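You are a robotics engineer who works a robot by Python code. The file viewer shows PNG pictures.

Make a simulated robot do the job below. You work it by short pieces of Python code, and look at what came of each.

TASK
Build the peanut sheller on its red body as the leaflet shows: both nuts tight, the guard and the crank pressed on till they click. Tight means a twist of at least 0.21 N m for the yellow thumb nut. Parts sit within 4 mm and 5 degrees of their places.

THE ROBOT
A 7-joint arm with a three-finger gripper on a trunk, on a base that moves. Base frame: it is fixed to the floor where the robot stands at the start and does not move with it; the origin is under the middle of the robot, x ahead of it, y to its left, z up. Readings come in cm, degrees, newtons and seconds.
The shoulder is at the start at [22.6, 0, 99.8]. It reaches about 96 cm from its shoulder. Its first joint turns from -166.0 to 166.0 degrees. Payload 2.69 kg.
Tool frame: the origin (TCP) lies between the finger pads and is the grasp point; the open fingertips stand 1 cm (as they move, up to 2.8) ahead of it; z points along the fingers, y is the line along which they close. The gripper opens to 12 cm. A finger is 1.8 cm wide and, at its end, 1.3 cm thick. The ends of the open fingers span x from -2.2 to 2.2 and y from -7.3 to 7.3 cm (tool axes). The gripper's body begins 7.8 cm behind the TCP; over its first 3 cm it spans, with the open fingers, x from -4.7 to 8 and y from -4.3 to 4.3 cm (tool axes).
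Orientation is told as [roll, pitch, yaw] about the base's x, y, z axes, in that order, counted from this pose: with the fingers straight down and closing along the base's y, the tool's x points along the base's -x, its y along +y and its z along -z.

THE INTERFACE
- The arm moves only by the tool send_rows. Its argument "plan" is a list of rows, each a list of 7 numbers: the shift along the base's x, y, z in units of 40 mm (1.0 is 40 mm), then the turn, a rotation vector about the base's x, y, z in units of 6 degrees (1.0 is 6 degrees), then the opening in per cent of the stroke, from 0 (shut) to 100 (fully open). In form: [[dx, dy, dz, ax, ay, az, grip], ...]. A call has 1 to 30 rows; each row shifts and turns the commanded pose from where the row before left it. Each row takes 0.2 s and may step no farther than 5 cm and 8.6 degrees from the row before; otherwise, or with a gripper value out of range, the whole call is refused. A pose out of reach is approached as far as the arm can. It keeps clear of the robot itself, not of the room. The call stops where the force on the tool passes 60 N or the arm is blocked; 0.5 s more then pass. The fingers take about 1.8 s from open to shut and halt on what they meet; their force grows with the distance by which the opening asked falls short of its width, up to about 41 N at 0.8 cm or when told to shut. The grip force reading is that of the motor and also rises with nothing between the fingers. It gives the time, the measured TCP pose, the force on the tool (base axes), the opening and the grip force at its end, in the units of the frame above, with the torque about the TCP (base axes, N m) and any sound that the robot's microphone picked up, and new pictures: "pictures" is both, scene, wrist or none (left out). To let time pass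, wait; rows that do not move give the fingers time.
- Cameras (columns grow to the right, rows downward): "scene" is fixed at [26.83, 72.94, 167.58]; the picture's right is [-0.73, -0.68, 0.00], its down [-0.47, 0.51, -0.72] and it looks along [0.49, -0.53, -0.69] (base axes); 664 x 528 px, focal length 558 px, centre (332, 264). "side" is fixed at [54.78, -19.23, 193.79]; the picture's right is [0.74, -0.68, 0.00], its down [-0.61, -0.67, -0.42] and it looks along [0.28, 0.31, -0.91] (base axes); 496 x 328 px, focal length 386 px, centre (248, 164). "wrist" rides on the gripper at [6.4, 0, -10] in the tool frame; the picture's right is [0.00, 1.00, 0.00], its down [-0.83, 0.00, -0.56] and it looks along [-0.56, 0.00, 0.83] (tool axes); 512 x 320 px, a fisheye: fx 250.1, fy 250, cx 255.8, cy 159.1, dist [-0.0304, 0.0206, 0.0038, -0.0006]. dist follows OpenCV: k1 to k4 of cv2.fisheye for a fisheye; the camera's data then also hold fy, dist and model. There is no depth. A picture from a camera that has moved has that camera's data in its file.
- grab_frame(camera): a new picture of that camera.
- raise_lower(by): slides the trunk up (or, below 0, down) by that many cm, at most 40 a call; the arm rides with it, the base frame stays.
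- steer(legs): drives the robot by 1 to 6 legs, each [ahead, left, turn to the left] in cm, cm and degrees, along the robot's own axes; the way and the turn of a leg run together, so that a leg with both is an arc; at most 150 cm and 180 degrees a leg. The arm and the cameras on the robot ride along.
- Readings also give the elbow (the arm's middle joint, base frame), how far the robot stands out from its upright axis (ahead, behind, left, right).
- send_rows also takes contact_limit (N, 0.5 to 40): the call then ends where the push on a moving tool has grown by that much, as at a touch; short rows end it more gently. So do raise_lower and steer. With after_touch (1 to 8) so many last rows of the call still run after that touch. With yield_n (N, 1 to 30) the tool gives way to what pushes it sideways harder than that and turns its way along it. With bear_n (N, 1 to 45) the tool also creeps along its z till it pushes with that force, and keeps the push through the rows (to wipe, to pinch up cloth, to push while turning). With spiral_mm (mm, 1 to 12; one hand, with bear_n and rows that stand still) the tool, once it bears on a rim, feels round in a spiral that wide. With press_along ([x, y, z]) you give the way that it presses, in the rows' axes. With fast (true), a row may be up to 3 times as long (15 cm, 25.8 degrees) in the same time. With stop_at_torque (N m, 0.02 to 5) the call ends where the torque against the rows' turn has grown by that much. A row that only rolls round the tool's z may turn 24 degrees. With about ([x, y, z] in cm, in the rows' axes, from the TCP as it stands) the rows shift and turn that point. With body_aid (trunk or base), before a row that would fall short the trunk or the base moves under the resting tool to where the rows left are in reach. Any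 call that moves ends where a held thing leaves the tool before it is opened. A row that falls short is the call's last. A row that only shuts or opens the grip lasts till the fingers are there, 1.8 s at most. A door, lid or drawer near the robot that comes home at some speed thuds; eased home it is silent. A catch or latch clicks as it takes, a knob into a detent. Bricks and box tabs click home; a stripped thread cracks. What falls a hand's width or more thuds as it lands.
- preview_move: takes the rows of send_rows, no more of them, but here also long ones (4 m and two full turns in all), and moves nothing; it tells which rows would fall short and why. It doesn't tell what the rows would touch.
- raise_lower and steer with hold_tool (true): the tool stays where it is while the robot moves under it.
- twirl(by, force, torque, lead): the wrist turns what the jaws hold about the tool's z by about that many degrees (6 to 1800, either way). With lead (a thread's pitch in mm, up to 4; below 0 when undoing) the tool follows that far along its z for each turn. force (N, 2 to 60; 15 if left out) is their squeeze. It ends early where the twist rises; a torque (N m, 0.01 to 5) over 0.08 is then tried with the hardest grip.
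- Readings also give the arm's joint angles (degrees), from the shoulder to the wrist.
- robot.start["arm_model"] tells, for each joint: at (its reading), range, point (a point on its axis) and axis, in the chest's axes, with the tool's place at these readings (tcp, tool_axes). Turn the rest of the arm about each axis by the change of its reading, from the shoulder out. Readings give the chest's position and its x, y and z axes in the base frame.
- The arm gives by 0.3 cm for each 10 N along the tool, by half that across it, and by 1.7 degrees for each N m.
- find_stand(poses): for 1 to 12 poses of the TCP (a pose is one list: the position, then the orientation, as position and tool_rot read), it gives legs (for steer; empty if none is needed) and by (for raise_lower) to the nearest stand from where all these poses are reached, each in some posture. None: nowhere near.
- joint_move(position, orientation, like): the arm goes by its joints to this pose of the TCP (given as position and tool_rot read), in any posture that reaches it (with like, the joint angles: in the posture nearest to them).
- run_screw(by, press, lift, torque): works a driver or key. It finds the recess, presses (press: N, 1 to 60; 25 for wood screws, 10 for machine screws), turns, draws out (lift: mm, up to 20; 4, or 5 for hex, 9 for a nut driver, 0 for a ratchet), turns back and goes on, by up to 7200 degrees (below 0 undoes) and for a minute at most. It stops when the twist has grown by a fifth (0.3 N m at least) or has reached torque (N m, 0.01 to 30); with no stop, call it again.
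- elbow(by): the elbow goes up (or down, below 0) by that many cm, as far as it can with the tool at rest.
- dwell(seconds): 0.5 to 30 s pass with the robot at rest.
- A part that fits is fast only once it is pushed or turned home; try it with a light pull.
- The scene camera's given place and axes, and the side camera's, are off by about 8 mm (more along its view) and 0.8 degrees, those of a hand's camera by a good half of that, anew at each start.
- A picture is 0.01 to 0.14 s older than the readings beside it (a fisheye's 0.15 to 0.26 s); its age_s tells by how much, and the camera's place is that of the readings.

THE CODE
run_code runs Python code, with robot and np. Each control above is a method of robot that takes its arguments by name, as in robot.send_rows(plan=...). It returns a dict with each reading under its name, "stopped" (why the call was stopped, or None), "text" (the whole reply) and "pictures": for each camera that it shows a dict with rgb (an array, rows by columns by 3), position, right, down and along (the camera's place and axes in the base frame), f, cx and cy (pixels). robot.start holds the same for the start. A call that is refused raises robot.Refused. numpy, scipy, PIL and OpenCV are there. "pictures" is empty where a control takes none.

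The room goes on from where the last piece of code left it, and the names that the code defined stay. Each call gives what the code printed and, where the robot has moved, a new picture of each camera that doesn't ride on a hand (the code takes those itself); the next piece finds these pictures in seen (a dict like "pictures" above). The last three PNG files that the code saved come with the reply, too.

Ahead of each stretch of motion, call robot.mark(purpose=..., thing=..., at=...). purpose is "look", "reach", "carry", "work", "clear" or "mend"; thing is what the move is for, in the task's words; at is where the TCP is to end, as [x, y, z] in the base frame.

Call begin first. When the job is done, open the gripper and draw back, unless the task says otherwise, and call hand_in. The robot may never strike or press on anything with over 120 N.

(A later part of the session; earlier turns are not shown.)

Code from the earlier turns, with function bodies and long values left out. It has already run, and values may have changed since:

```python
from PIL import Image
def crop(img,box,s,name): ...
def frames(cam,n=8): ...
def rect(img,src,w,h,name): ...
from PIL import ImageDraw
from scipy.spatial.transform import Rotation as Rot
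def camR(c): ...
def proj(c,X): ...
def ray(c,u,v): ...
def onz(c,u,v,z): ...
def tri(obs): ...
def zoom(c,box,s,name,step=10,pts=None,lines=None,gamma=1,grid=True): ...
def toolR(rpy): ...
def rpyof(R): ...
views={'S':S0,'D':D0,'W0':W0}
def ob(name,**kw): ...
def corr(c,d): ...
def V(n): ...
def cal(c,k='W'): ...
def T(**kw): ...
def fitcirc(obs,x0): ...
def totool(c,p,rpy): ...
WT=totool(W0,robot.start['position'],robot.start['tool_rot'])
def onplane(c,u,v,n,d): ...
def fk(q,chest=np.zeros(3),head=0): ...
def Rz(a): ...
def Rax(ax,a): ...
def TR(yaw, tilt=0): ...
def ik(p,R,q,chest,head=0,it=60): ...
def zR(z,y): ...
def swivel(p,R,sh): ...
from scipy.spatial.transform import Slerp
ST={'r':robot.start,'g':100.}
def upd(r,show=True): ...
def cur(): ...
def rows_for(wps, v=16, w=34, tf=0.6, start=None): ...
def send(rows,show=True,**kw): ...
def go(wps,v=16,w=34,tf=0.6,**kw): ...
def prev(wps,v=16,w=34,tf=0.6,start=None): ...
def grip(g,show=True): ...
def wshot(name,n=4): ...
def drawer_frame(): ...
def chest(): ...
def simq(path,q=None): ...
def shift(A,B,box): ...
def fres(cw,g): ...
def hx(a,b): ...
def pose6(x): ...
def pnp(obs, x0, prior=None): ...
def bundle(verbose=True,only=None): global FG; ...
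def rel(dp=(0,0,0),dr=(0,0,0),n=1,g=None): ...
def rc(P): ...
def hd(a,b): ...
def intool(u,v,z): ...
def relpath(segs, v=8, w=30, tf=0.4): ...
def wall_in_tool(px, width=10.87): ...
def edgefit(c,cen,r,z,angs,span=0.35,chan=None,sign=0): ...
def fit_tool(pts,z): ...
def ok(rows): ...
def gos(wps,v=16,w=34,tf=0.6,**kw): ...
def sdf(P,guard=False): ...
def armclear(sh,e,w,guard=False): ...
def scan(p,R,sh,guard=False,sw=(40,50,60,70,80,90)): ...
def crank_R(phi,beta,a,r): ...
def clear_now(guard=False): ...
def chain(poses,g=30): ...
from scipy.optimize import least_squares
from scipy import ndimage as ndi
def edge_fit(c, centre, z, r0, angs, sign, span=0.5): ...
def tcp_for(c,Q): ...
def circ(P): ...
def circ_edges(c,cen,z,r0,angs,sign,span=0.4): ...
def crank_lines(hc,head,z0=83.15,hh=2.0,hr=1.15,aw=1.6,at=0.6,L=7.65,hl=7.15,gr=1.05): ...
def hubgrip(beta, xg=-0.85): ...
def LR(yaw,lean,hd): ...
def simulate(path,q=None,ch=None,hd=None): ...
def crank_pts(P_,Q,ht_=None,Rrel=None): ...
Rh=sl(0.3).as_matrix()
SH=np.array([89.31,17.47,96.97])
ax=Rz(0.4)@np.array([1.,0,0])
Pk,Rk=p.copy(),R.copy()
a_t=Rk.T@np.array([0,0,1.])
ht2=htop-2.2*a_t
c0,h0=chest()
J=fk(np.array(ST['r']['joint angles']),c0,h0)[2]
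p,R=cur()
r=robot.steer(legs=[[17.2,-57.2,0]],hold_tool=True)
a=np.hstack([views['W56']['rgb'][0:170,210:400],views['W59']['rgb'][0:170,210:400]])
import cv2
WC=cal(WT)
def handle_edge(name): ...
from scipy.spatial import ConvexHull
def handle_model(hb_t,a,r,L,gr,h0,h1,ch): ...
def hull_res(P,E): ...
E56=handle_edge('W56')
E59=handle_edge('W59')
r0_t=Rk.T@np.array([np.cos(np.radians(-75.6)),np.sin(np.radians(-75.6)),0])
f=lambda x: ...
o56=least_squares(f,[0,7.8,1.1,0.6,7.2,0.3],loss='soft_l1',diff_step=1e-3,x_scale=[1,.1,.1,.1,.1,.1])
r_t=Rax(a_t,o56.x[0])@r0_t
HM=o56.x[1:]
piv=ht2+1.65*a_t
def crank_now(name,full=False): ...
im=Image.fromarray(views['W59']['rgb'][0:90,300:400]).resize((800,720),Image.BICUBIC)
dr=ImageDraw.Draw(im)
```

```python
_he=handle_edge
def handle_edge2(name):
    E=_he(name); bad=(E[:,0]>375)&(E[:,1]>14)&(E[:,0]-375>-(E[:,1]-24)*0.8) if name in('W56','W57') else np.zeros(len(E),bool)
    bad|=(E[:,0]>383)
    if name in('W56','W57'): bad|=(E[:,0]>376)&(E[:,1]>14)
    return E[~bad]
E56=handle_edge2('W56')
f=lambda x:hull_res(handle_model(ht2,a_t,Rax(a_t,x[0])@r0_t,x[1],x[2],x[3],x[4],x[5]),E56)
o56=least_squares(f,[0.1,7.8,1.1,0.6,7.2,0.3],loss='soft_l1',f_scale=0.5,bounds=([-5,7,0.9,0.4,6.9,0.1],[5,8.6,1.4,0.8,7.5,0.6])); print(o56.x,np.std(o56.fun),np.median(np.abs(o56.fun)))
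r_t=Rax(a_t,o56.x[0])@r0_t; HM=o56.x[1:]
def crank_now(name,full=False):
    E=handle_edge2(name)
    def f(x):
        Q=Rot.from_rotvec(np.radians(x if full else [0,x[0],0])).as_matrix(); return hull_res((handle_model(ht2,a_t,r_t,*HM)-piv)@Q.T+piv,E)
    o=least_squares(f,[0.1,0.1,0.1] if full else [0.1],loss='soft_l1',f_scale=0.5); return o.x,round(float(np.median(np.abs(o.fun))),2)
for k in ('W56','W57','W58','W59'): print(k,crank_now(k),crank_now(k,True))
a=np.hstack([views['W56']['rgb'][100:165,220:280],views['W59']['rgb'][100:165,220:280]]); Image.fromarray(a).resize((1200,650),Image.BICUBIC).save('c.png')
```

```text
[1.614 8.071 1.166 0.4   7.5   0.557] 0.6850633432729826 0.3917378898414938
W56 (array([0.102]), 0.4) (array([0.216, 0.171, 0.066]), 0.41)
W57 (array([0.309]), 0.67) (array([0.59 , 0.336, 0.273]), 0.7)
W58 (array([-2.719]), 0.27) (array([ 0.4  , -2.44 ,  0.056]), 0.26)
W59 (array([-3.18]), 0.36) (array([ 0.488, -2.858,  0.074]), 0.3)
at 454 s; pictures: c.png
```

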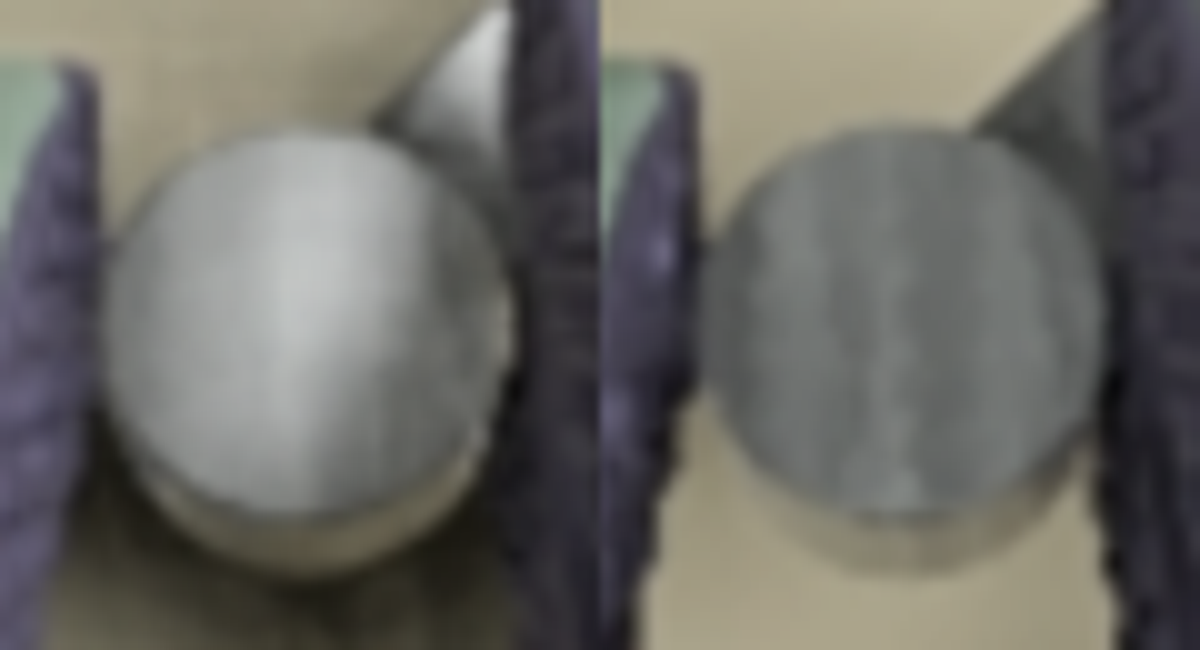

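```python
def crank_frame(rv):
    Q=Rot.from_rotvec(np.radians(rv)).as_matrix(); a=Q@a_t; r=Q@r_t; hb_=piv+Q@(ht2-piv)
    Ct=np.c_[a,r,np.cross(a,r)]; dn=np.array([0,0,-1.]); Cw=np.c_[ax,dn,np.cross(ax,dn)]
    return Cw@Ct.T,hb_
Rf2,hb2=crank_frame([0.2,-2.9,0]); print(Rf2,hb2,rpyof(Rf2))
hdir=Rf2[:,2]-(Rf2[:,2]@ax)*ax; hdir/=np.linalg.norm(hdir); print(hdir)
Pf=SH+2.5*ax+1.3*hdir-Rf2@hb2; print(Pf)
p,R=cur(); s2=Slerp([0,1],Rot.from_matrix([R,Rf2]))
wpsD=[((94,24.8,104.3),s2(0.35).as_matrix(),5),((96,20.3,100),s2(0.78).as_matrix(),5),(Pf,Rf2,5,8)]
rows,path=rows_for(wpsD,14,30,0.6); oD=simulate(path); print(len(rows))
for (q,e,el,w,cl),(P_,Q) in list(zip(oD,path))[::2]:
    cp=crank_pts(P_,Q,ht2); dsh=min(np.linalg.norm(cp-(SH-t*ax),axis=1).min() for t in (0,1,2,3))
    print(np.round(P_,1),np.round(q),round(e,2),np.round(el),np.round(w),round(cl,1),'crank',round(float(sdf(cp,True).min()-1.1),1),round(dsh,1),'cam',np.round(P_+Q@[9.2,0,-12.3]))
print(ok(rows))
```

```text
[[ 0.68   0.006 -0.733]
 [ 0.513 -0.719  0.469]
 [-0.524 -0.695 -0.492]] [-1.806 -0.075  3.564] [ -54.7    -31.633 -142.97 ]
[-0.005  0.694 -0.72 ]
[95.646 17.59  96.788]
16
[ 90.3  29.4 106. ] [-14. 118. -88.  68. -77.  95.  97.] 0.01 [ 78.  -7. 120.] [ 85.  27. 129.] 10.0 crank 5.0 7.4 cam [ 96.  26. 120.]
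[ 91.4  28.  105.5] [ -8. 116. -85.  69. -74.  93.  92.] 0.0 [ 80. -10. 119.] [ 88.  24. 129.] 11.1 crank 5.2 7.3 cam [ 99.  24. 118.]
[ 93.1  25.9 104.7] [ -3. 111. -80.  69. -69.  91.  83.] 0.0 [ 82. -13. 116.] [ 93.  20. 127.] 12.8 crank 5.1 7.5 cam [102.  22. 116.]
[ 94.3  24.1 103.5] [  1. 105. -76.  66. -64.  92.  73.] 0.0 [ 83. -15. 113.] [ 99.  16. 125.] 15.0 crank 4.7 7.4 cam [106.  20. 113.]
[ 95.1  22.4 102. ] [  2.  99. -73.  63. -59.  94.  64.] 0.0 [ 84. -16. 110.] [103.  12. 122.] 16.1 crank 4.6 6.5 cam [108.  18. 109.]
[ 95.7  20.8 100.4] [  2.  94. -70.  57. -54.  99.  55.] 0.0 [ 84. -16. 107.] [107.  10. 118.] 16.1 crank 4.8 5.7 cam [110.  18. 106.]
[95.8 19.  98.4] [  1.  89. -68.  50. -50. 104.  47.] 0.0 [ 85. -15. 104.] [111.   8. 113.] 16.3 crank 4.6 3.9 cam [111.  17. 101.]
[95.7 17.8 97. ] [  0.  86. -67.  46. -47. 109.  42.] 0.0 [ 85. -15. 102.] [113.   7. 109.] 16.6 crank 4.2 2.9 cam [111.  17.  98.]
True
at 454 s; pictures: scene, side
```

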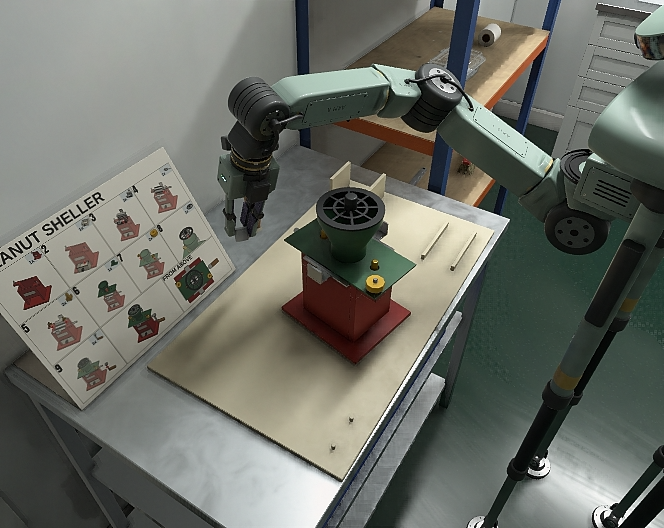

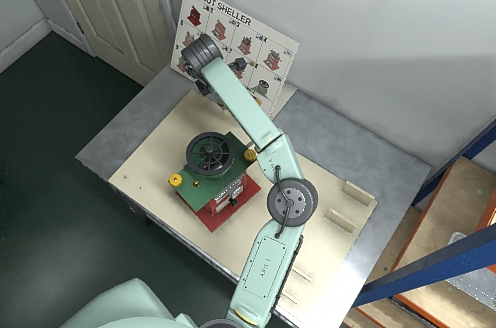

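```python
r=send(rows); print(clear_now(True))
upd(robot.dwell(seconds=0.5))
c=wshot('W60',6); Image.fromarray(views['W60']['rgb']).resize((1024,640),Image.BICUBIC).save('a.png')
zoom(V('W60'),(200,100,300,220),8,'b.png',10,gamma=0.8,grid=False,pts=[SH,SH-3*ax,SH-7.3*ax])
```

```text
t 457.8 stop None p [95.65, 17.48, 96.76] rot [-54.8, -31.6, -142.7] F [0.6, -0.2, -1.5] M [-0.03, -0.03, -0.02] open 2.37 ff 41.0 q [0.0, 84.7, -65.1, 45.8, -48.4, 110.1, 41.7] elb [84.29, -14.87, 101.24] chz 102.94 {"joints allow a turn about the tool's z of": [140.0, -210.0]}
16.445721386691545
t 458.3 stop None p [95.65, 17.5, 96.76] rot [-54.7, -31.5, -142.7] F [0.8, -0.1, -0.9] M [0.0, 0.01, 0.03] open 2.37 ff 40.9 q [0.0, 84.7, -65.1, 45.8, -48.4, 110.0, 41.7] elb [84.29, -14.87, 101.24] chz 102.94 {'mean force': [0.37, -0.17, -1.15]}
at 458 s; pictures: scene, side, a.png, b.png
```

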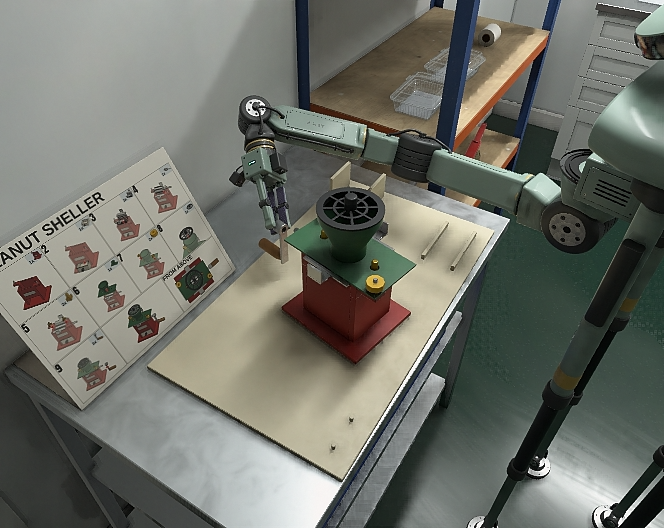

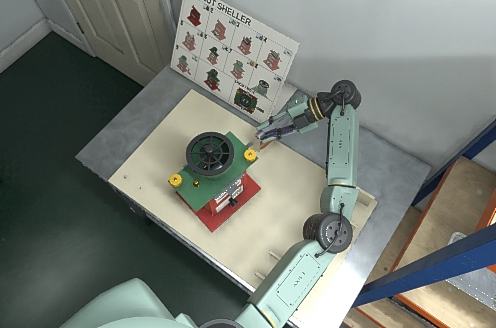

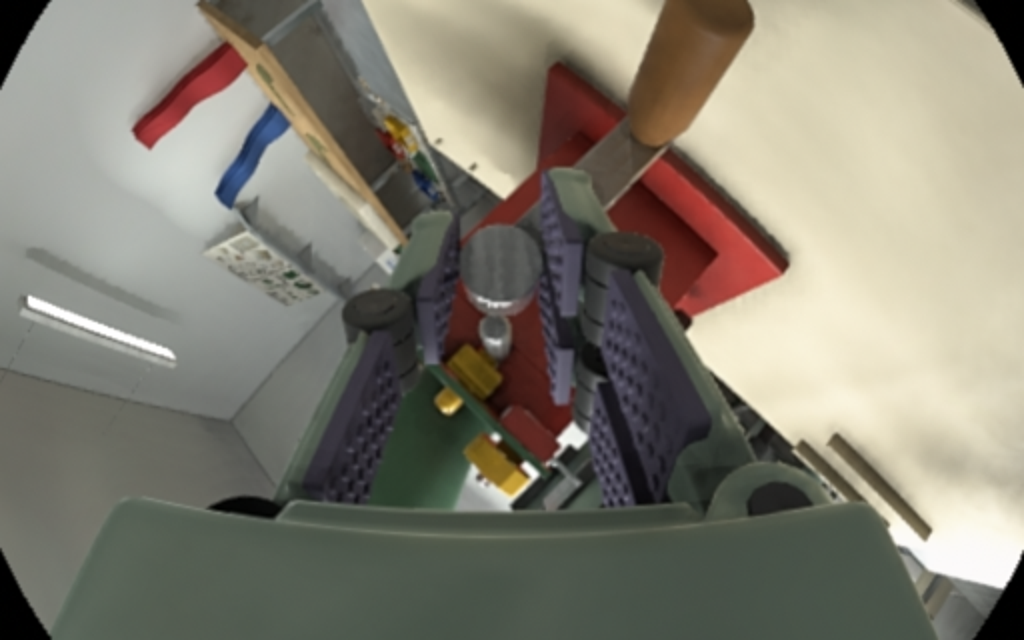

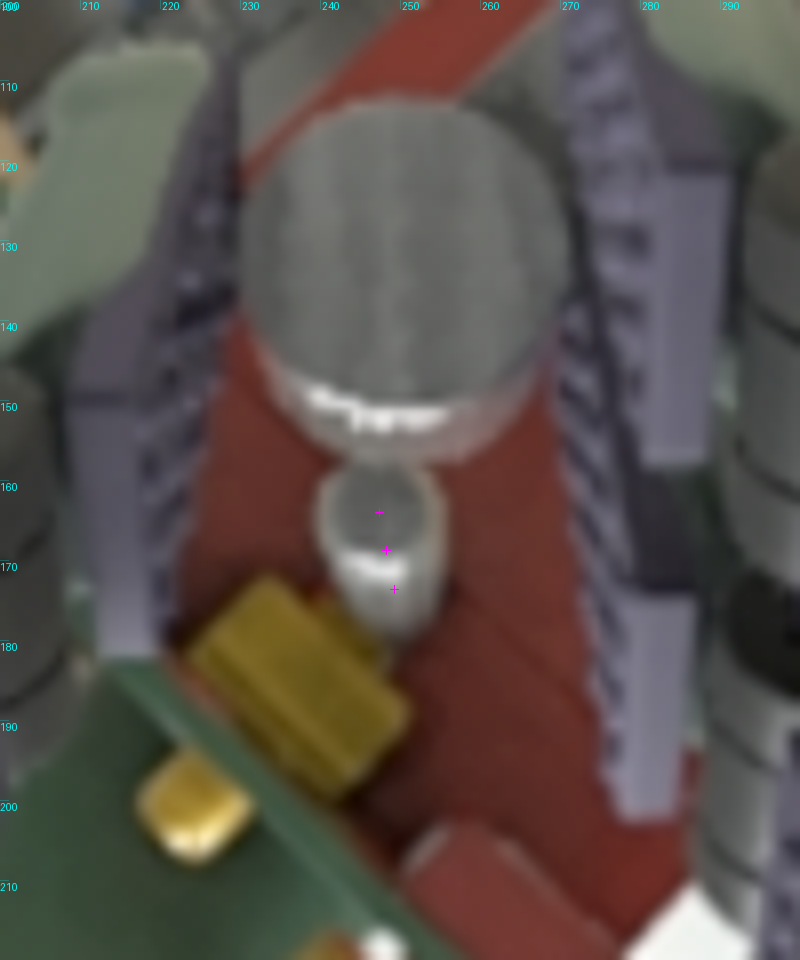

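```python
x,res=crank_now('W60',True); print(x,res,crank_now('W60'))
p,R=cur()
Rf3,hb3=crank_frame(x*0.9); print(np.degrees(Rot.from_matrix(Rf3@R.T).as_rotvec()),hb3)
Q=Rot.from_rotvec(np.radians(x*0.9)).as_matrix(); a3=Q@a_t
an=np.linspace(0,2*np.pi,30); e1=np.cross(a3,[0,1,0]); e1/=np.linalg.norm(e1); e2=np.cross(a3,e1)
Wt=dict(WC); Wt['rgb']=views['W60']['rgb']
zoom(Wt,(215,100,285,185),11,'a.png',10,gamma=0.8,grid=False,lines=[[hb3+h*a3+1.2*(np.cos(t)*e1+np.sin(t)*e2) for t in an] for h in (0,2.2)])
n=R.T@ax; se=onplane(WC,247.4,163.2,n,n@(R.T@(SH-p))); print('shaft end in tool',se,'world',p+R@se)
print('hub->shaft, world',R@(se-hb3))
```

```text
[ 2.066 -5.323  1.188] 0.5 (array([-4.791]), 0.77)
[-0.359 -2.612 -0.186] [-1.844 -0.131  3.526]
shaft end in tool [-4.416 -0.355  4.549] world [89.309 17.594 97.073]
hub->shaft, world [-2.498 -0.691  0.995]
at 458 s; pictures: a.png
```

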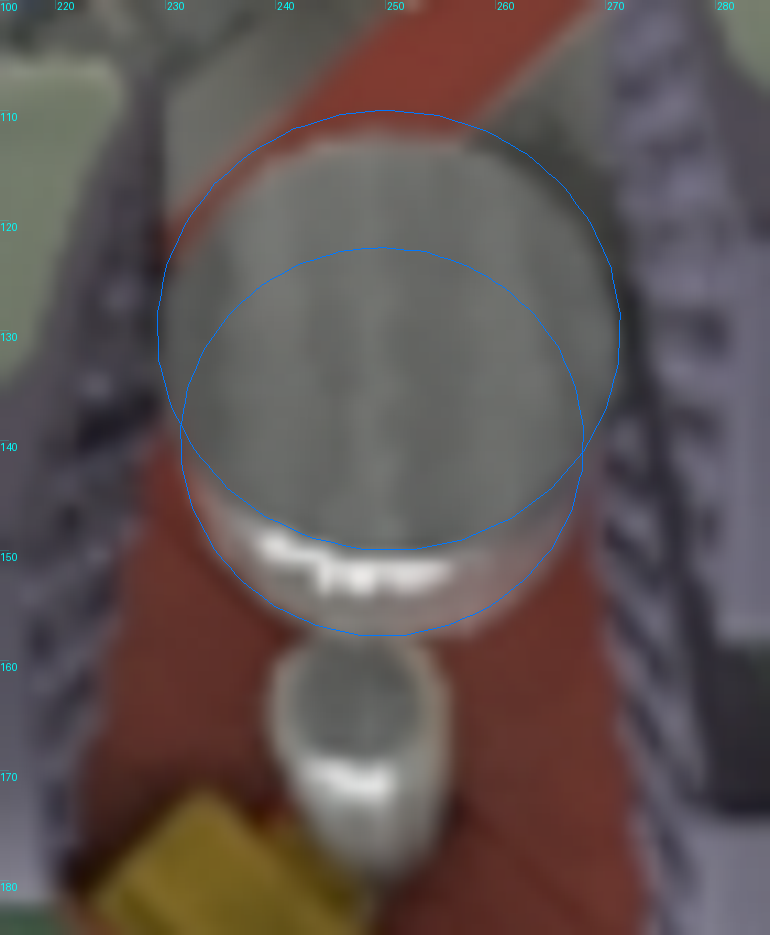

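```python
def strip(names,box,s_,name):
    ims=[Image.fromarray(views[k]['rgb']).crop(box).resize(((box[2]-box[0])*s_,(box[3]-box[1])*s_),Image.BICUBIC) for k in names]
    out=Image.new('RGB',(sum(i.width for i in ims),ims[0].height))
    for j,i in enumerate(ims):
        d=ImageDraw.Draw(i,'RGBA')
        for y in range(-(-box[1]//10)*10,box[3],10): d.line([0,(y-box[1])*s_,i.width,(y-box[1])*s_],fill=(0,255,255,70)); d.text((0,(y-box[1])*s_),str(y),fill=(0,255,255,255))
        for x_ in range(-(-box[0]//10)*10,box[2],10): d.line([(x_-box[0])*s_,0,(x_-box[0])*s_,i.height],fill=(0,255,255,70)); d.text(((x_-box[0])*s_,0),str(x_),fill=(0,255,255,255))
        out.paste(i,(j*i.width,0))
    out.save(name)
strip(['W56','W59','W60'],(280,0,390,115),5,'a.png')
strip(['W56','W59','W60'],(224,100,278,165),9,'b.png')
```

```text
at 458 s; pictures: a.png, b.png
```

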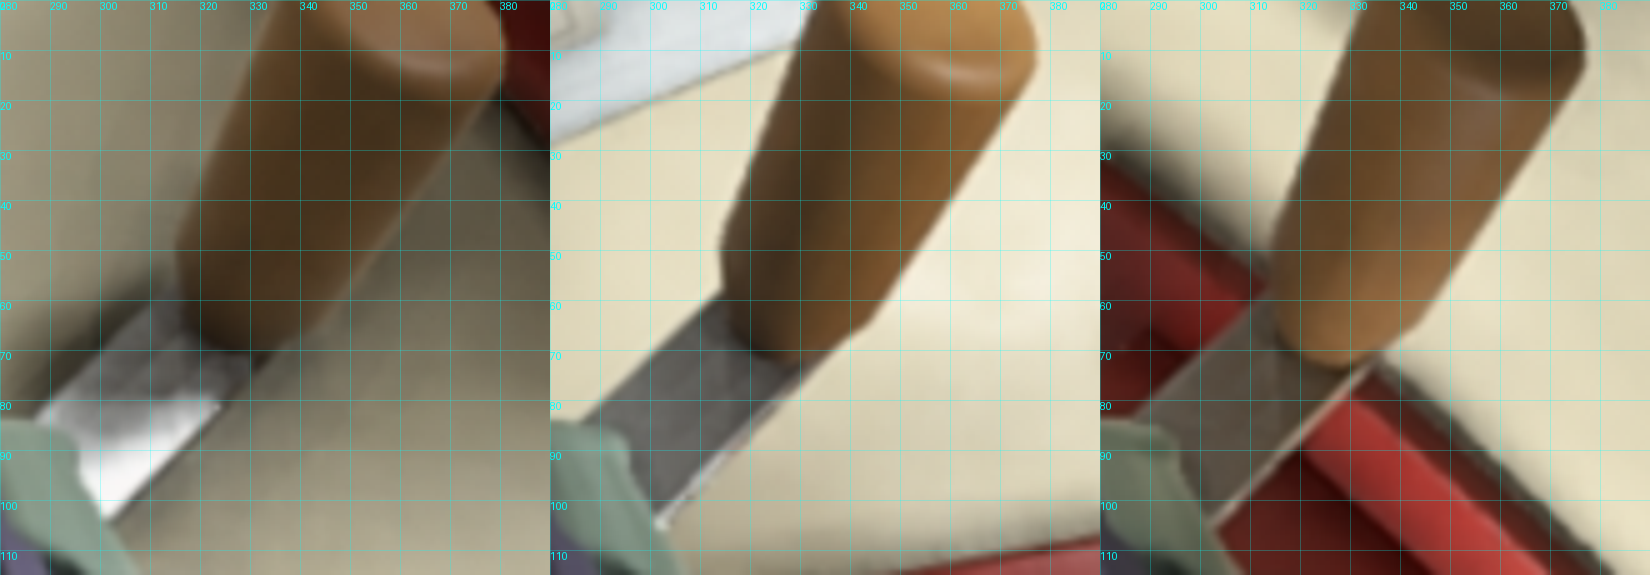

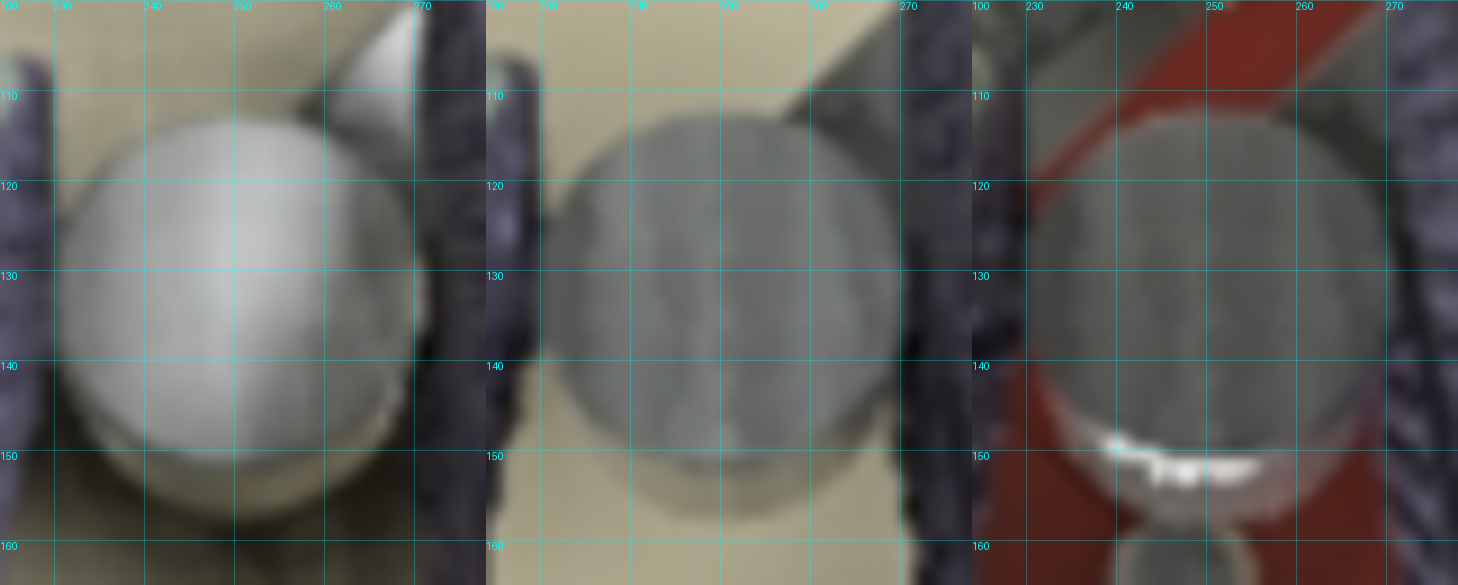

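```python
p,R=cur()
Q=Rot.from_rotvec(np.radians([0.2,-2.7,0])).as_matrix(); a3=Q@a_t; r3=Q@r_t
top3=onplane(WC,250.2,131.9,a_t,85.35-Pk[2]); hb3=top3-2.2*a3; print(top3,hb3)
e1=np.cross(a3,[0,1,0]); e1/=np.linalg.norm(e1); e2=np.cross(a3,e1)
zoom(Wt,(215,100,285,185),11,'a.png',10,gamma=0.8,grid=False,lines=[[hb3+h*a3+1.18*(np.cos(t)*e1+np.sin(t)*e2) for t in an] for h in (0,2.2)]+[[se-k*n+0.6*(np.cos(t)*e1+np.sin(t)*e2) for t in an] for k in (0.15,7.3)])
print('axis world',R@a3,'arm world',R@r3,'hub->shaft',R@(se-hb3))
# where is the shaft end by W59 and W60 together
print(T(W59=(401.7,95.2),W60=(247.4,163.2)))
```

```text
[-0.394 -0.063  1.879] [-1.892 -0.065  3.491]
axis world [1.    0.009 0.004] arm world [ 0.004  0.001 -1.   ] hub->shaft [-2.492 -0.603  0.999]
(array([89.42, 17.45, 96.96]), [[-0.6, -0.1], [0.3, 0.7]])
at 458 s; pictures: a.png
```

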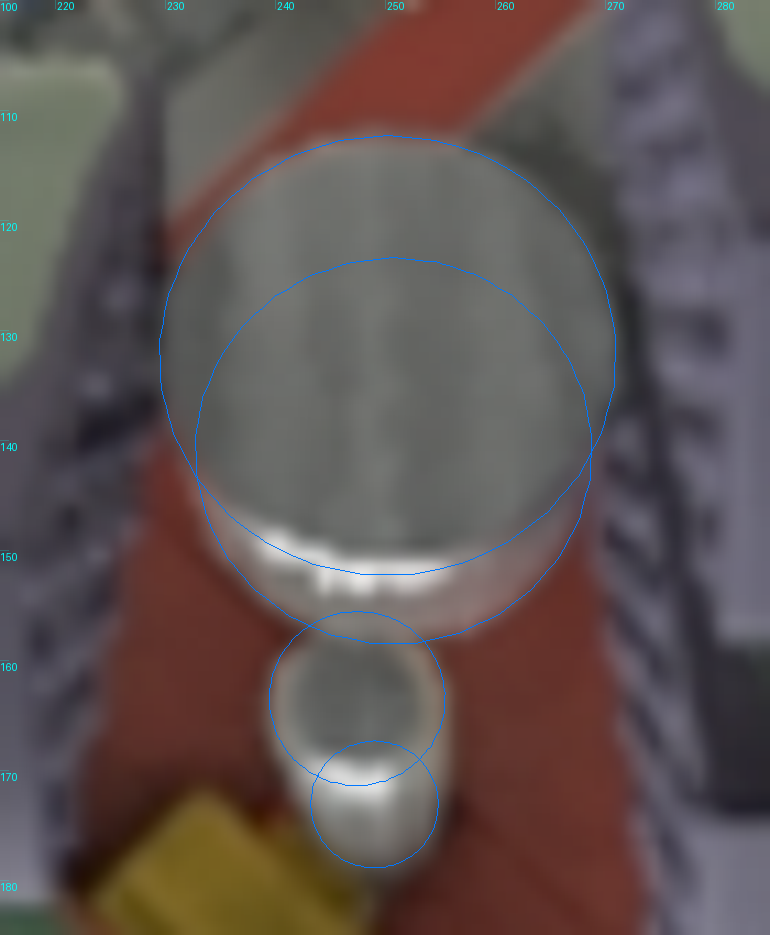

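```python
d=R@(se-hb3)+0.7*ax; print(d)
r=send(relpath([(d,None,5)],v=4))
upd(robot.dwell(seconds=0.5))
c=wshot('W61',6)
p1,R1=cur(); Wt=dict(WC); Wt['rgb']=views['W61']['rgb']
n=R1.T@ax
zoom(Wt,(215,100,285,185),11,'a.png',10,gamma=0.8,grid=False,lines=[[hb3+h*a3+1.18*(np.cos(t)*e1+np.sin(t)*e2) for t in an] for h in (0,2.2)]+[[hb3-k*n+0.6*(np.cos(t)*e1+np.sin(t)*e2) for t in an] for k in (8.0,)])
strip(['W60','W61'],(205,110,295,215),8,'b.png')
```

```text
[-1.792 -0.598  0.999]
t 459.6 stop None p [93.91, 16.99, 97.67] rot [-54.7, -31.5, -142.8] F [0.0, 0.7, -1.1] M [-0.02, -0.02, -0.02] open 2.37 ff 40.7 q [3.6, 83.6, -64.5, 54.1, -47.3, 107.6, 46.1] elb [84.36, -16.77, 100.28] chz 102.94 {"joints allow a turn about the tool's z of": [160.0, -220.0]}
t 460.1 stop None p [93.91, 17.0, 97.67] rot [-54.7, -31.4, -142.7] F [0.5, -0.6, -2.1] M [-0.02, -0.02, 0.04] open 2.37 ff 40.8 q [3.5, 83.6, -64.5, 54.1, -47.2, 107.7, 46.1] elb [84.36, -16.77, 100.28] chz 102.94 {'mean force': [0.24, 0.44, -1.67]}
at 460 s; pictures: scene, side, a.png, b.png
```

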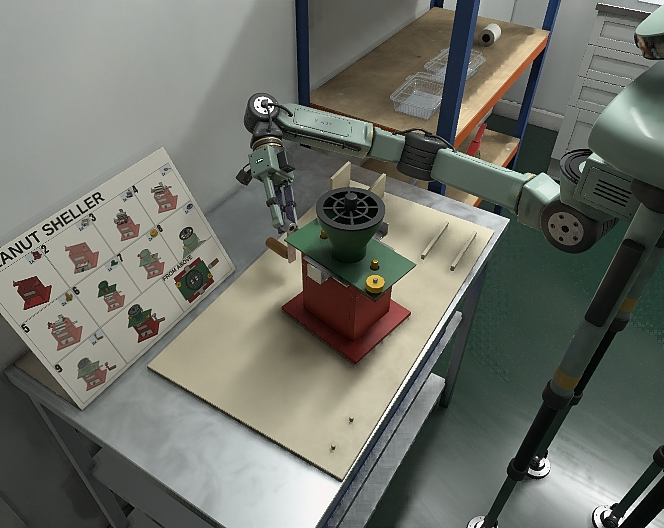

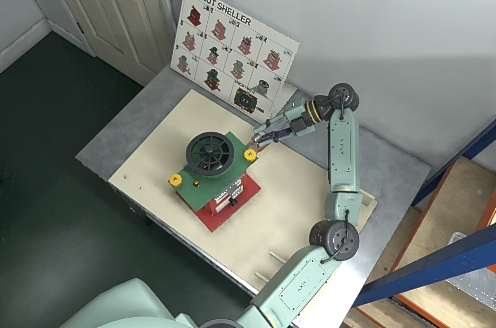

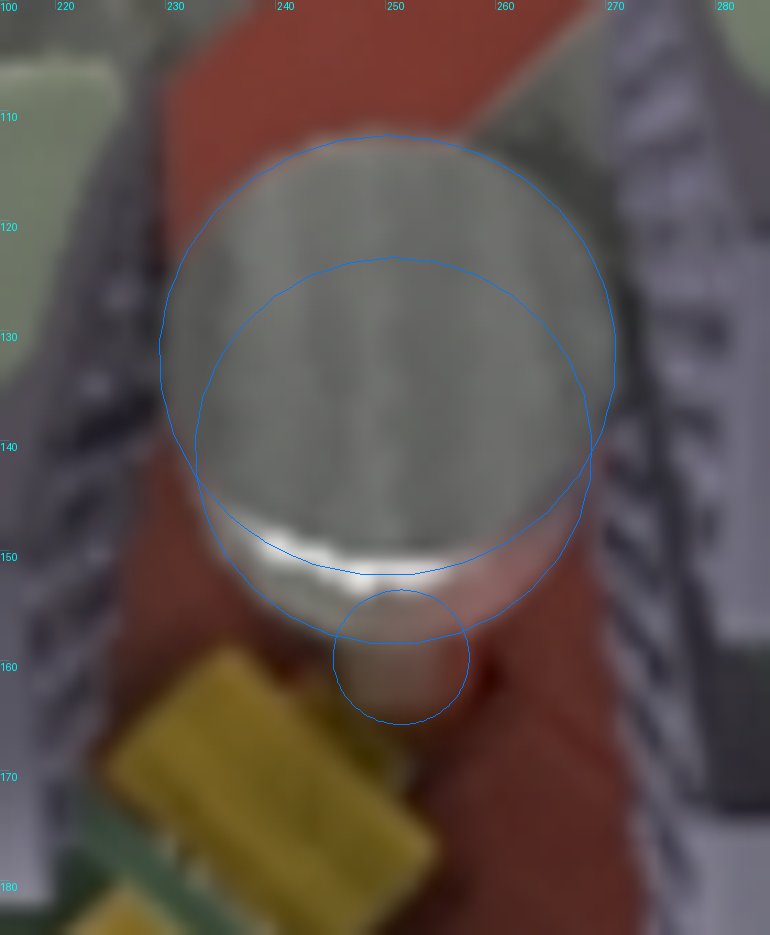

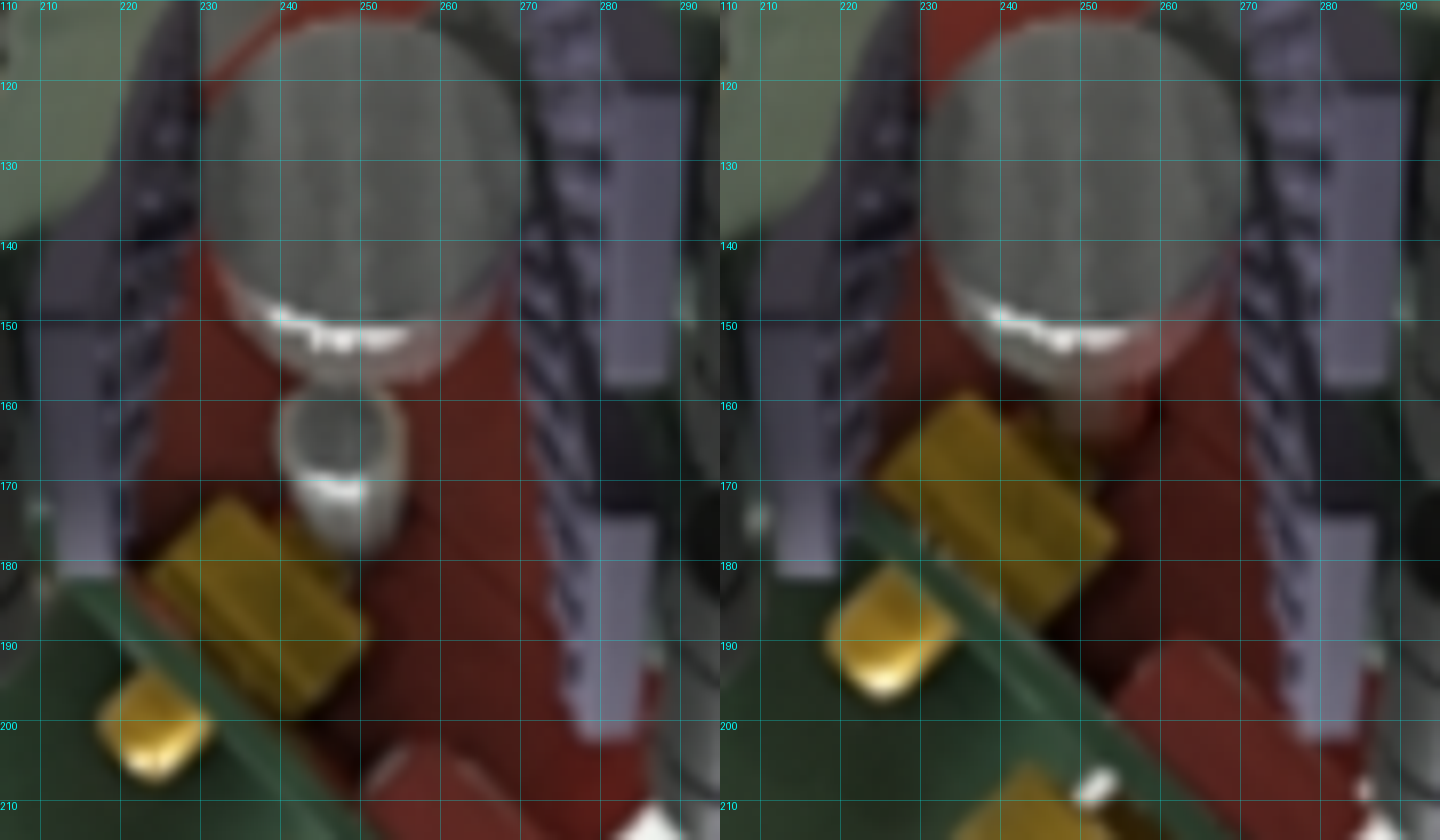

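```python
robot.mark(purpose='work',thing='crank',at=[91.5,16.98,97.67])
r=send(rel(-3.0*ax,n=15),contact_limit=7); print(r['text'])
c=wshot('W62')
strip(['W61','W62'],(205,90,295,195),8,'b.png')
```

```text
t 463.9 stop stopped in row 15: the force on the tool changed by as much as was asked; the commanded pose now lies on the row's line, as far along as the tool got p [91.02, 16.85, 97.76] rot [-54.6, -31.4, -142.8] F [1.2, 0.0, 0.3] M [0.01, -0.08, 0.03] open 2.37 ff 41.1 q [7.2, 81.5, -64.5, 64.2, -46.6, 103.8, 50.6] elb [84.21, -19.24, 99.06] chz 102.94 {"joints allow a turn about the tool's z of": [160.0, -230.0], 'heard': 'snap', 'stopped in row 15': "the force on the tool changed by as much as was asked; the commanded pose now lies on the row's line, as far along as the tool got"}
t: 463.9
position: [91.02, 16.85, 97.76]
tool_rot: [-54.6, -31.4, -142.8]
contact_force: [1.2, 0.0, 0.3]
ft_torque: [0.01, -0.08, 0.03]
opening: 2.37
finger_force: 41.1
joint angles: [7.2, 81.5, -64.5, 64.2, -46.6, 103.8, 50.6]
elbow: [84.21, -19.24, 99.06]
joints allow a turn about the tool's z of: [160.0, -230.0]
trunk travel left (down, up): [-60.7, 0.7]
robot x, y, heading: [26.02, -17.77, -0.3]
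stands out: [88.6, 30.6, 38.3, 30.6]
chest position: [38.51, -17.95, 102.94]
chest axes: [[1.0, 0.0018, -0.0001], [-0.0018, 1.0, 0.0], [0.0001, 0.0, 1.0]]
heard: snap
stopped in row 15: the force on the tool changed by as much as was asked; the commanded pose now lies on the row's line, as far along as the tool got
at 464 s; pictures: scene, side, b.png
```

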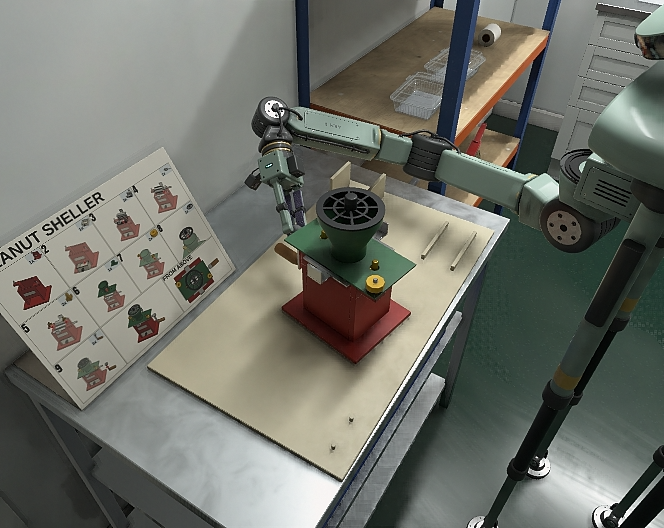

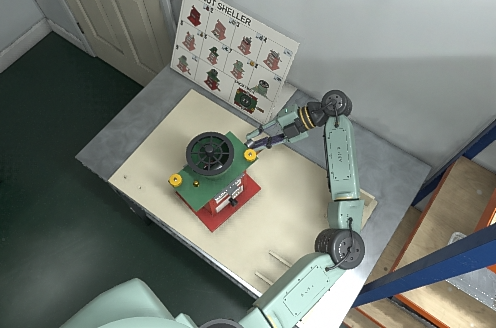

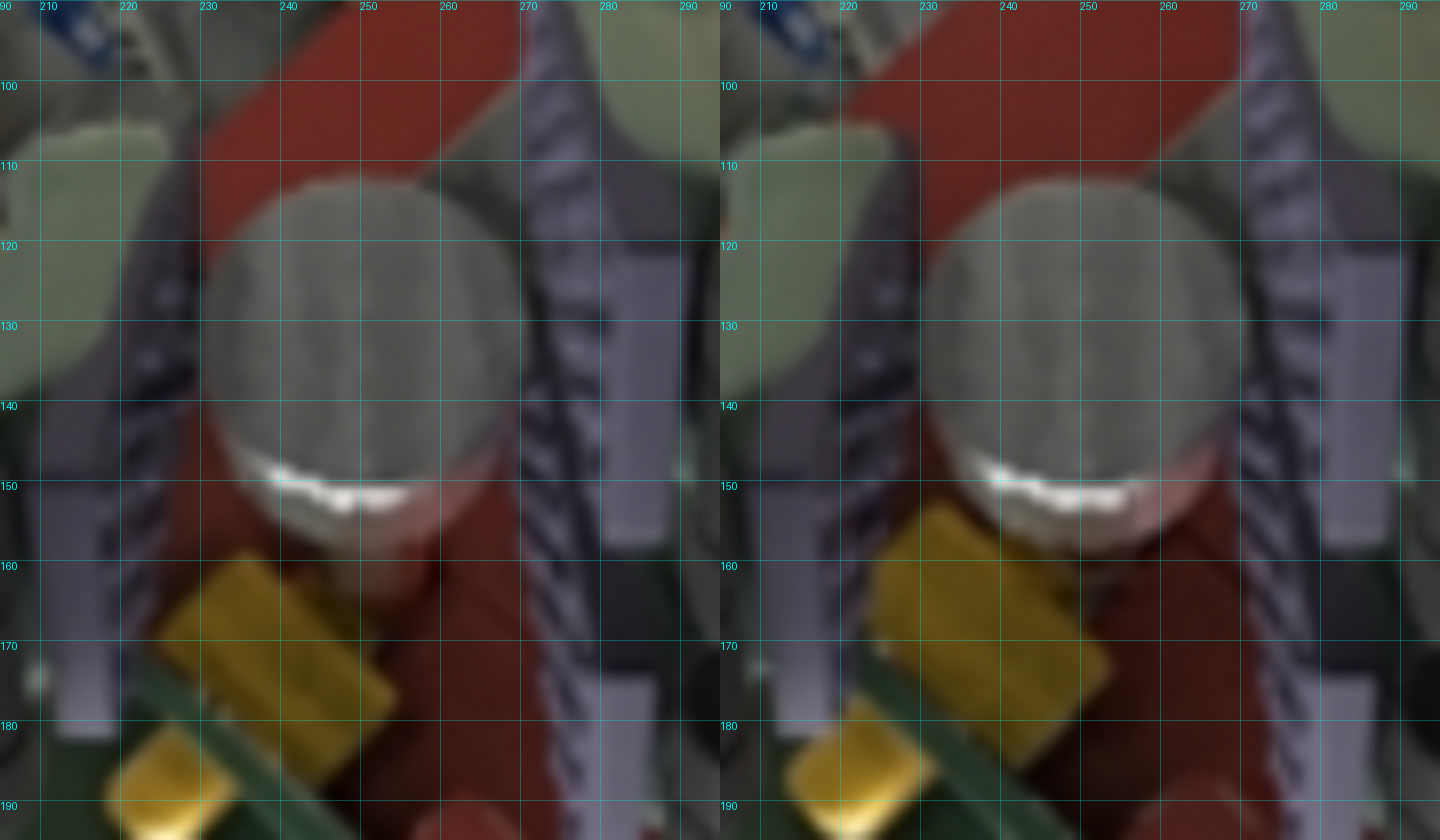

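```python
r=send(rel(0.8*ax,n=8),contact_limit=5)
r=send(rel(n=2)); print(r.get('mean force'))
c=wshot('W63')
strip(['W62','W63'],(205,90,295,195),8,'b.png')
```

```text
t 465.9 stop stopped in row 7: the force on the tool changed by as much as was asked; the commanded pose now lies on the row's line, as far along as the tool got p [91.42, 17.01, 97.88] rot [-54.6, -31.5, -142.4] F [-0.7, -1.7, 0.9] M [-0.02, -0.07, 0.12] open 2.37 ff 40.9 q [6.7, 81.8, -64.6, 63.0, -46.6, 104.3, 50.0] elb [84.32, -18.8, 99.07] chz 102.94 {"joints allow a turn about the tool's z of": [160.0, -230.0], 'stopped in row 7': "the force on the tool changed by as much as was asked; the commanded pose now lies on the row's line, as far along as the tool got"}
t 466.3 stop None p [91.42, 17.01, 97.88] rot [-54.6, -31.5, -142.4] F [-0.3, -1.3, -0.4] M [-0.01, -0.07, 0.16] open 2.37 ff 40.9 q [6.7, 81.8, -64.6, 63.0, -46.6, 104.3, 50.0] elb [84.32, -18.8, 99.07] chz 102.94 {'mean force': [-0.57, -0.81, -0.23], "joints allow a turn about the tool's z of": [160.0, -230.0]}
[-0.57, -0.81, -0.23]
at 466 s; pictures: scene, side, b.png
```

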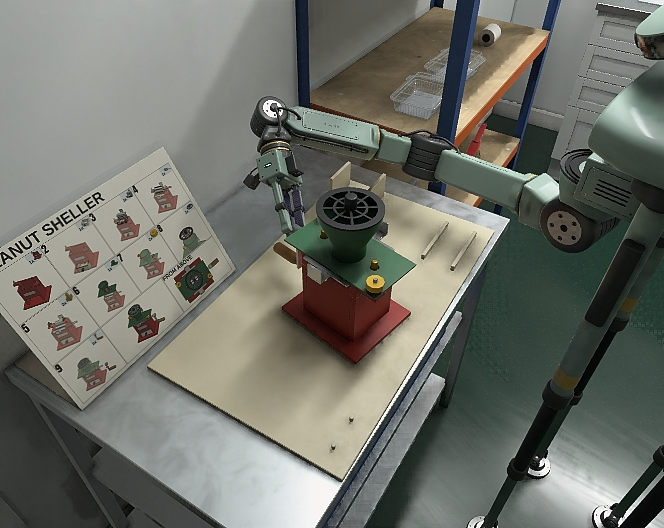

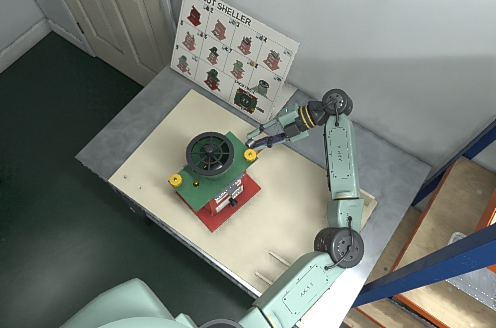

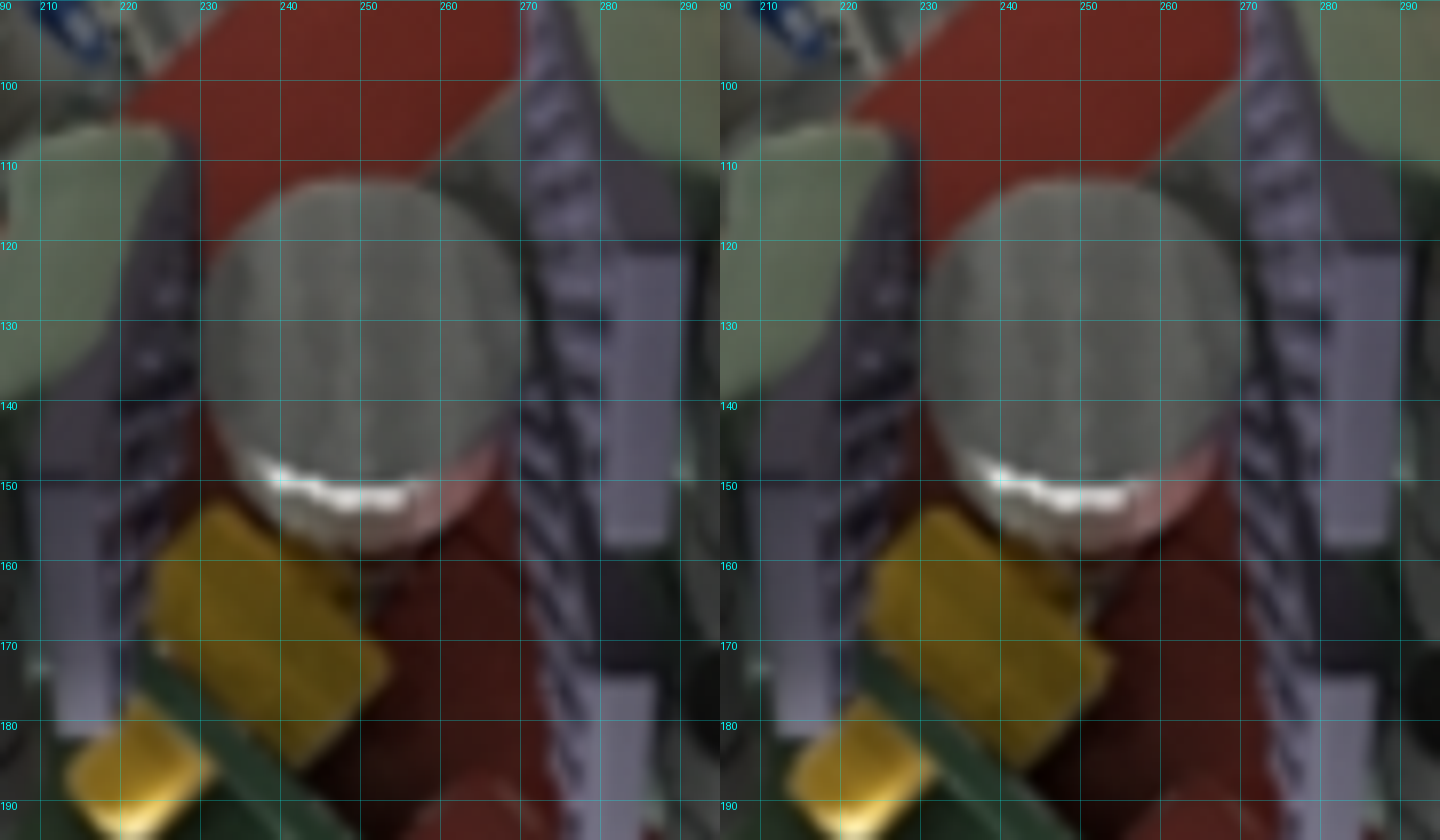

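```python
r=send(rel(-0.18*ax,n=1)+rel(n=1)); print(r.get('heard'))
p,R=cur()
robot.mark(purpose='clear',thing='crank',at=[94,2,110])
r=grip(34); print(r.get('heard'))
p,R=cur()
s3=Slerp([0,1],Rot.from_matrix([R,Rh]))
wps=[(p+1.6*ax-3.5*hdir,R,36,7),(p+2.8*ax-9*hdir,s3(0.1).as_matrix(),55),((94,3,109),s3(0.3).as_matrix(),75)]
rows,path=rows_for(wps,14,30,0.6); oE=simulate(path)
for (q,e,el,w,cl),(P_,Q) in list(zip(oE,path))[::2]: print(np.round(P_,1),np.round(q),round(e,2),np.round(el),np.round(w),round(cl,1),'tip',round(float(sdf(P_+Q@[-2.2,1.5,2.8],True)[0]),1))
print(ok(rows))
```

```text
t 466.8 stop None p [91.38, 16.98, 97.88] rot [-54.6, -31.4, -142.7] F [2.4, 0.0, -0.5] M [0.01, -0.12, 0.04] open 2.37 ff 40.1 q [6.9, 81.7, -64.6, 63.5, -46.6, 104.1, 50.3] elb [84.45, -19.02, 99.16] chz 102.94 {"joints allow a turn about the tool's z of": [160.0, -230.0]}
None
t 467.6 stop None p [91.25, 16.99, 97.73] rot [-54.6, -31.4, -143.3] F [0.5, 0.2, 0.5] M [0.02, 0.0, 0.01] open 4.04 ff 0.0 q [7.3, 81.5, -64.6, 64.2, -46.7, 103.4, 50.7] elb [84.52, -19.37, 99.07] chz 102.94 {'mean force': [0.73, -0.34, -0.02], "joints allow a turn about the tool's z of": [160.0, -230.0]}
None
[91.3 16.9 97.9] [  7.  82. -65.  64. -47. 104.  51.] 0.0 [ 84. -19.  99.] [108.   6. 110.] 16.2 tip 1.3
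[92.  15.9 98.9] [  8.  83. -64.  63. -46. 105.  50.] 0.01 [ 85. -20. 100.] [109.   5. 111.] 17.2 tip 2.0
[ 93.1  13.7 101.2] [  9.  85. -63.  61. -45. 108.  51.] 0.0 [ 85. -20. 101.] [110.   2. 113.] 19.4 tip 3.1
[ 93.9  10.2 104.3] [ 14.  89. -62.  65. -46. 108.  55.] 0.0 [ 84. -23. 104.] [109.  -1. 118.] 23.0 tip 4.4
[ 94.    6.  107.1] [ 20.  93. -61.  70. -48. 109.  59.] 0.0 [ 83. -27. 107.] [107.  -5. 123.] 27.0 tip 7.9
[ 94.    3.4 108.8] [ 24.  96. -60.  73. -48. 109.  61.] 0.02 [ 82. -29. 108.] [105.  -8. 126.] 27.9 tip 10.5
True
at 468 s; pictures: scene, side
```

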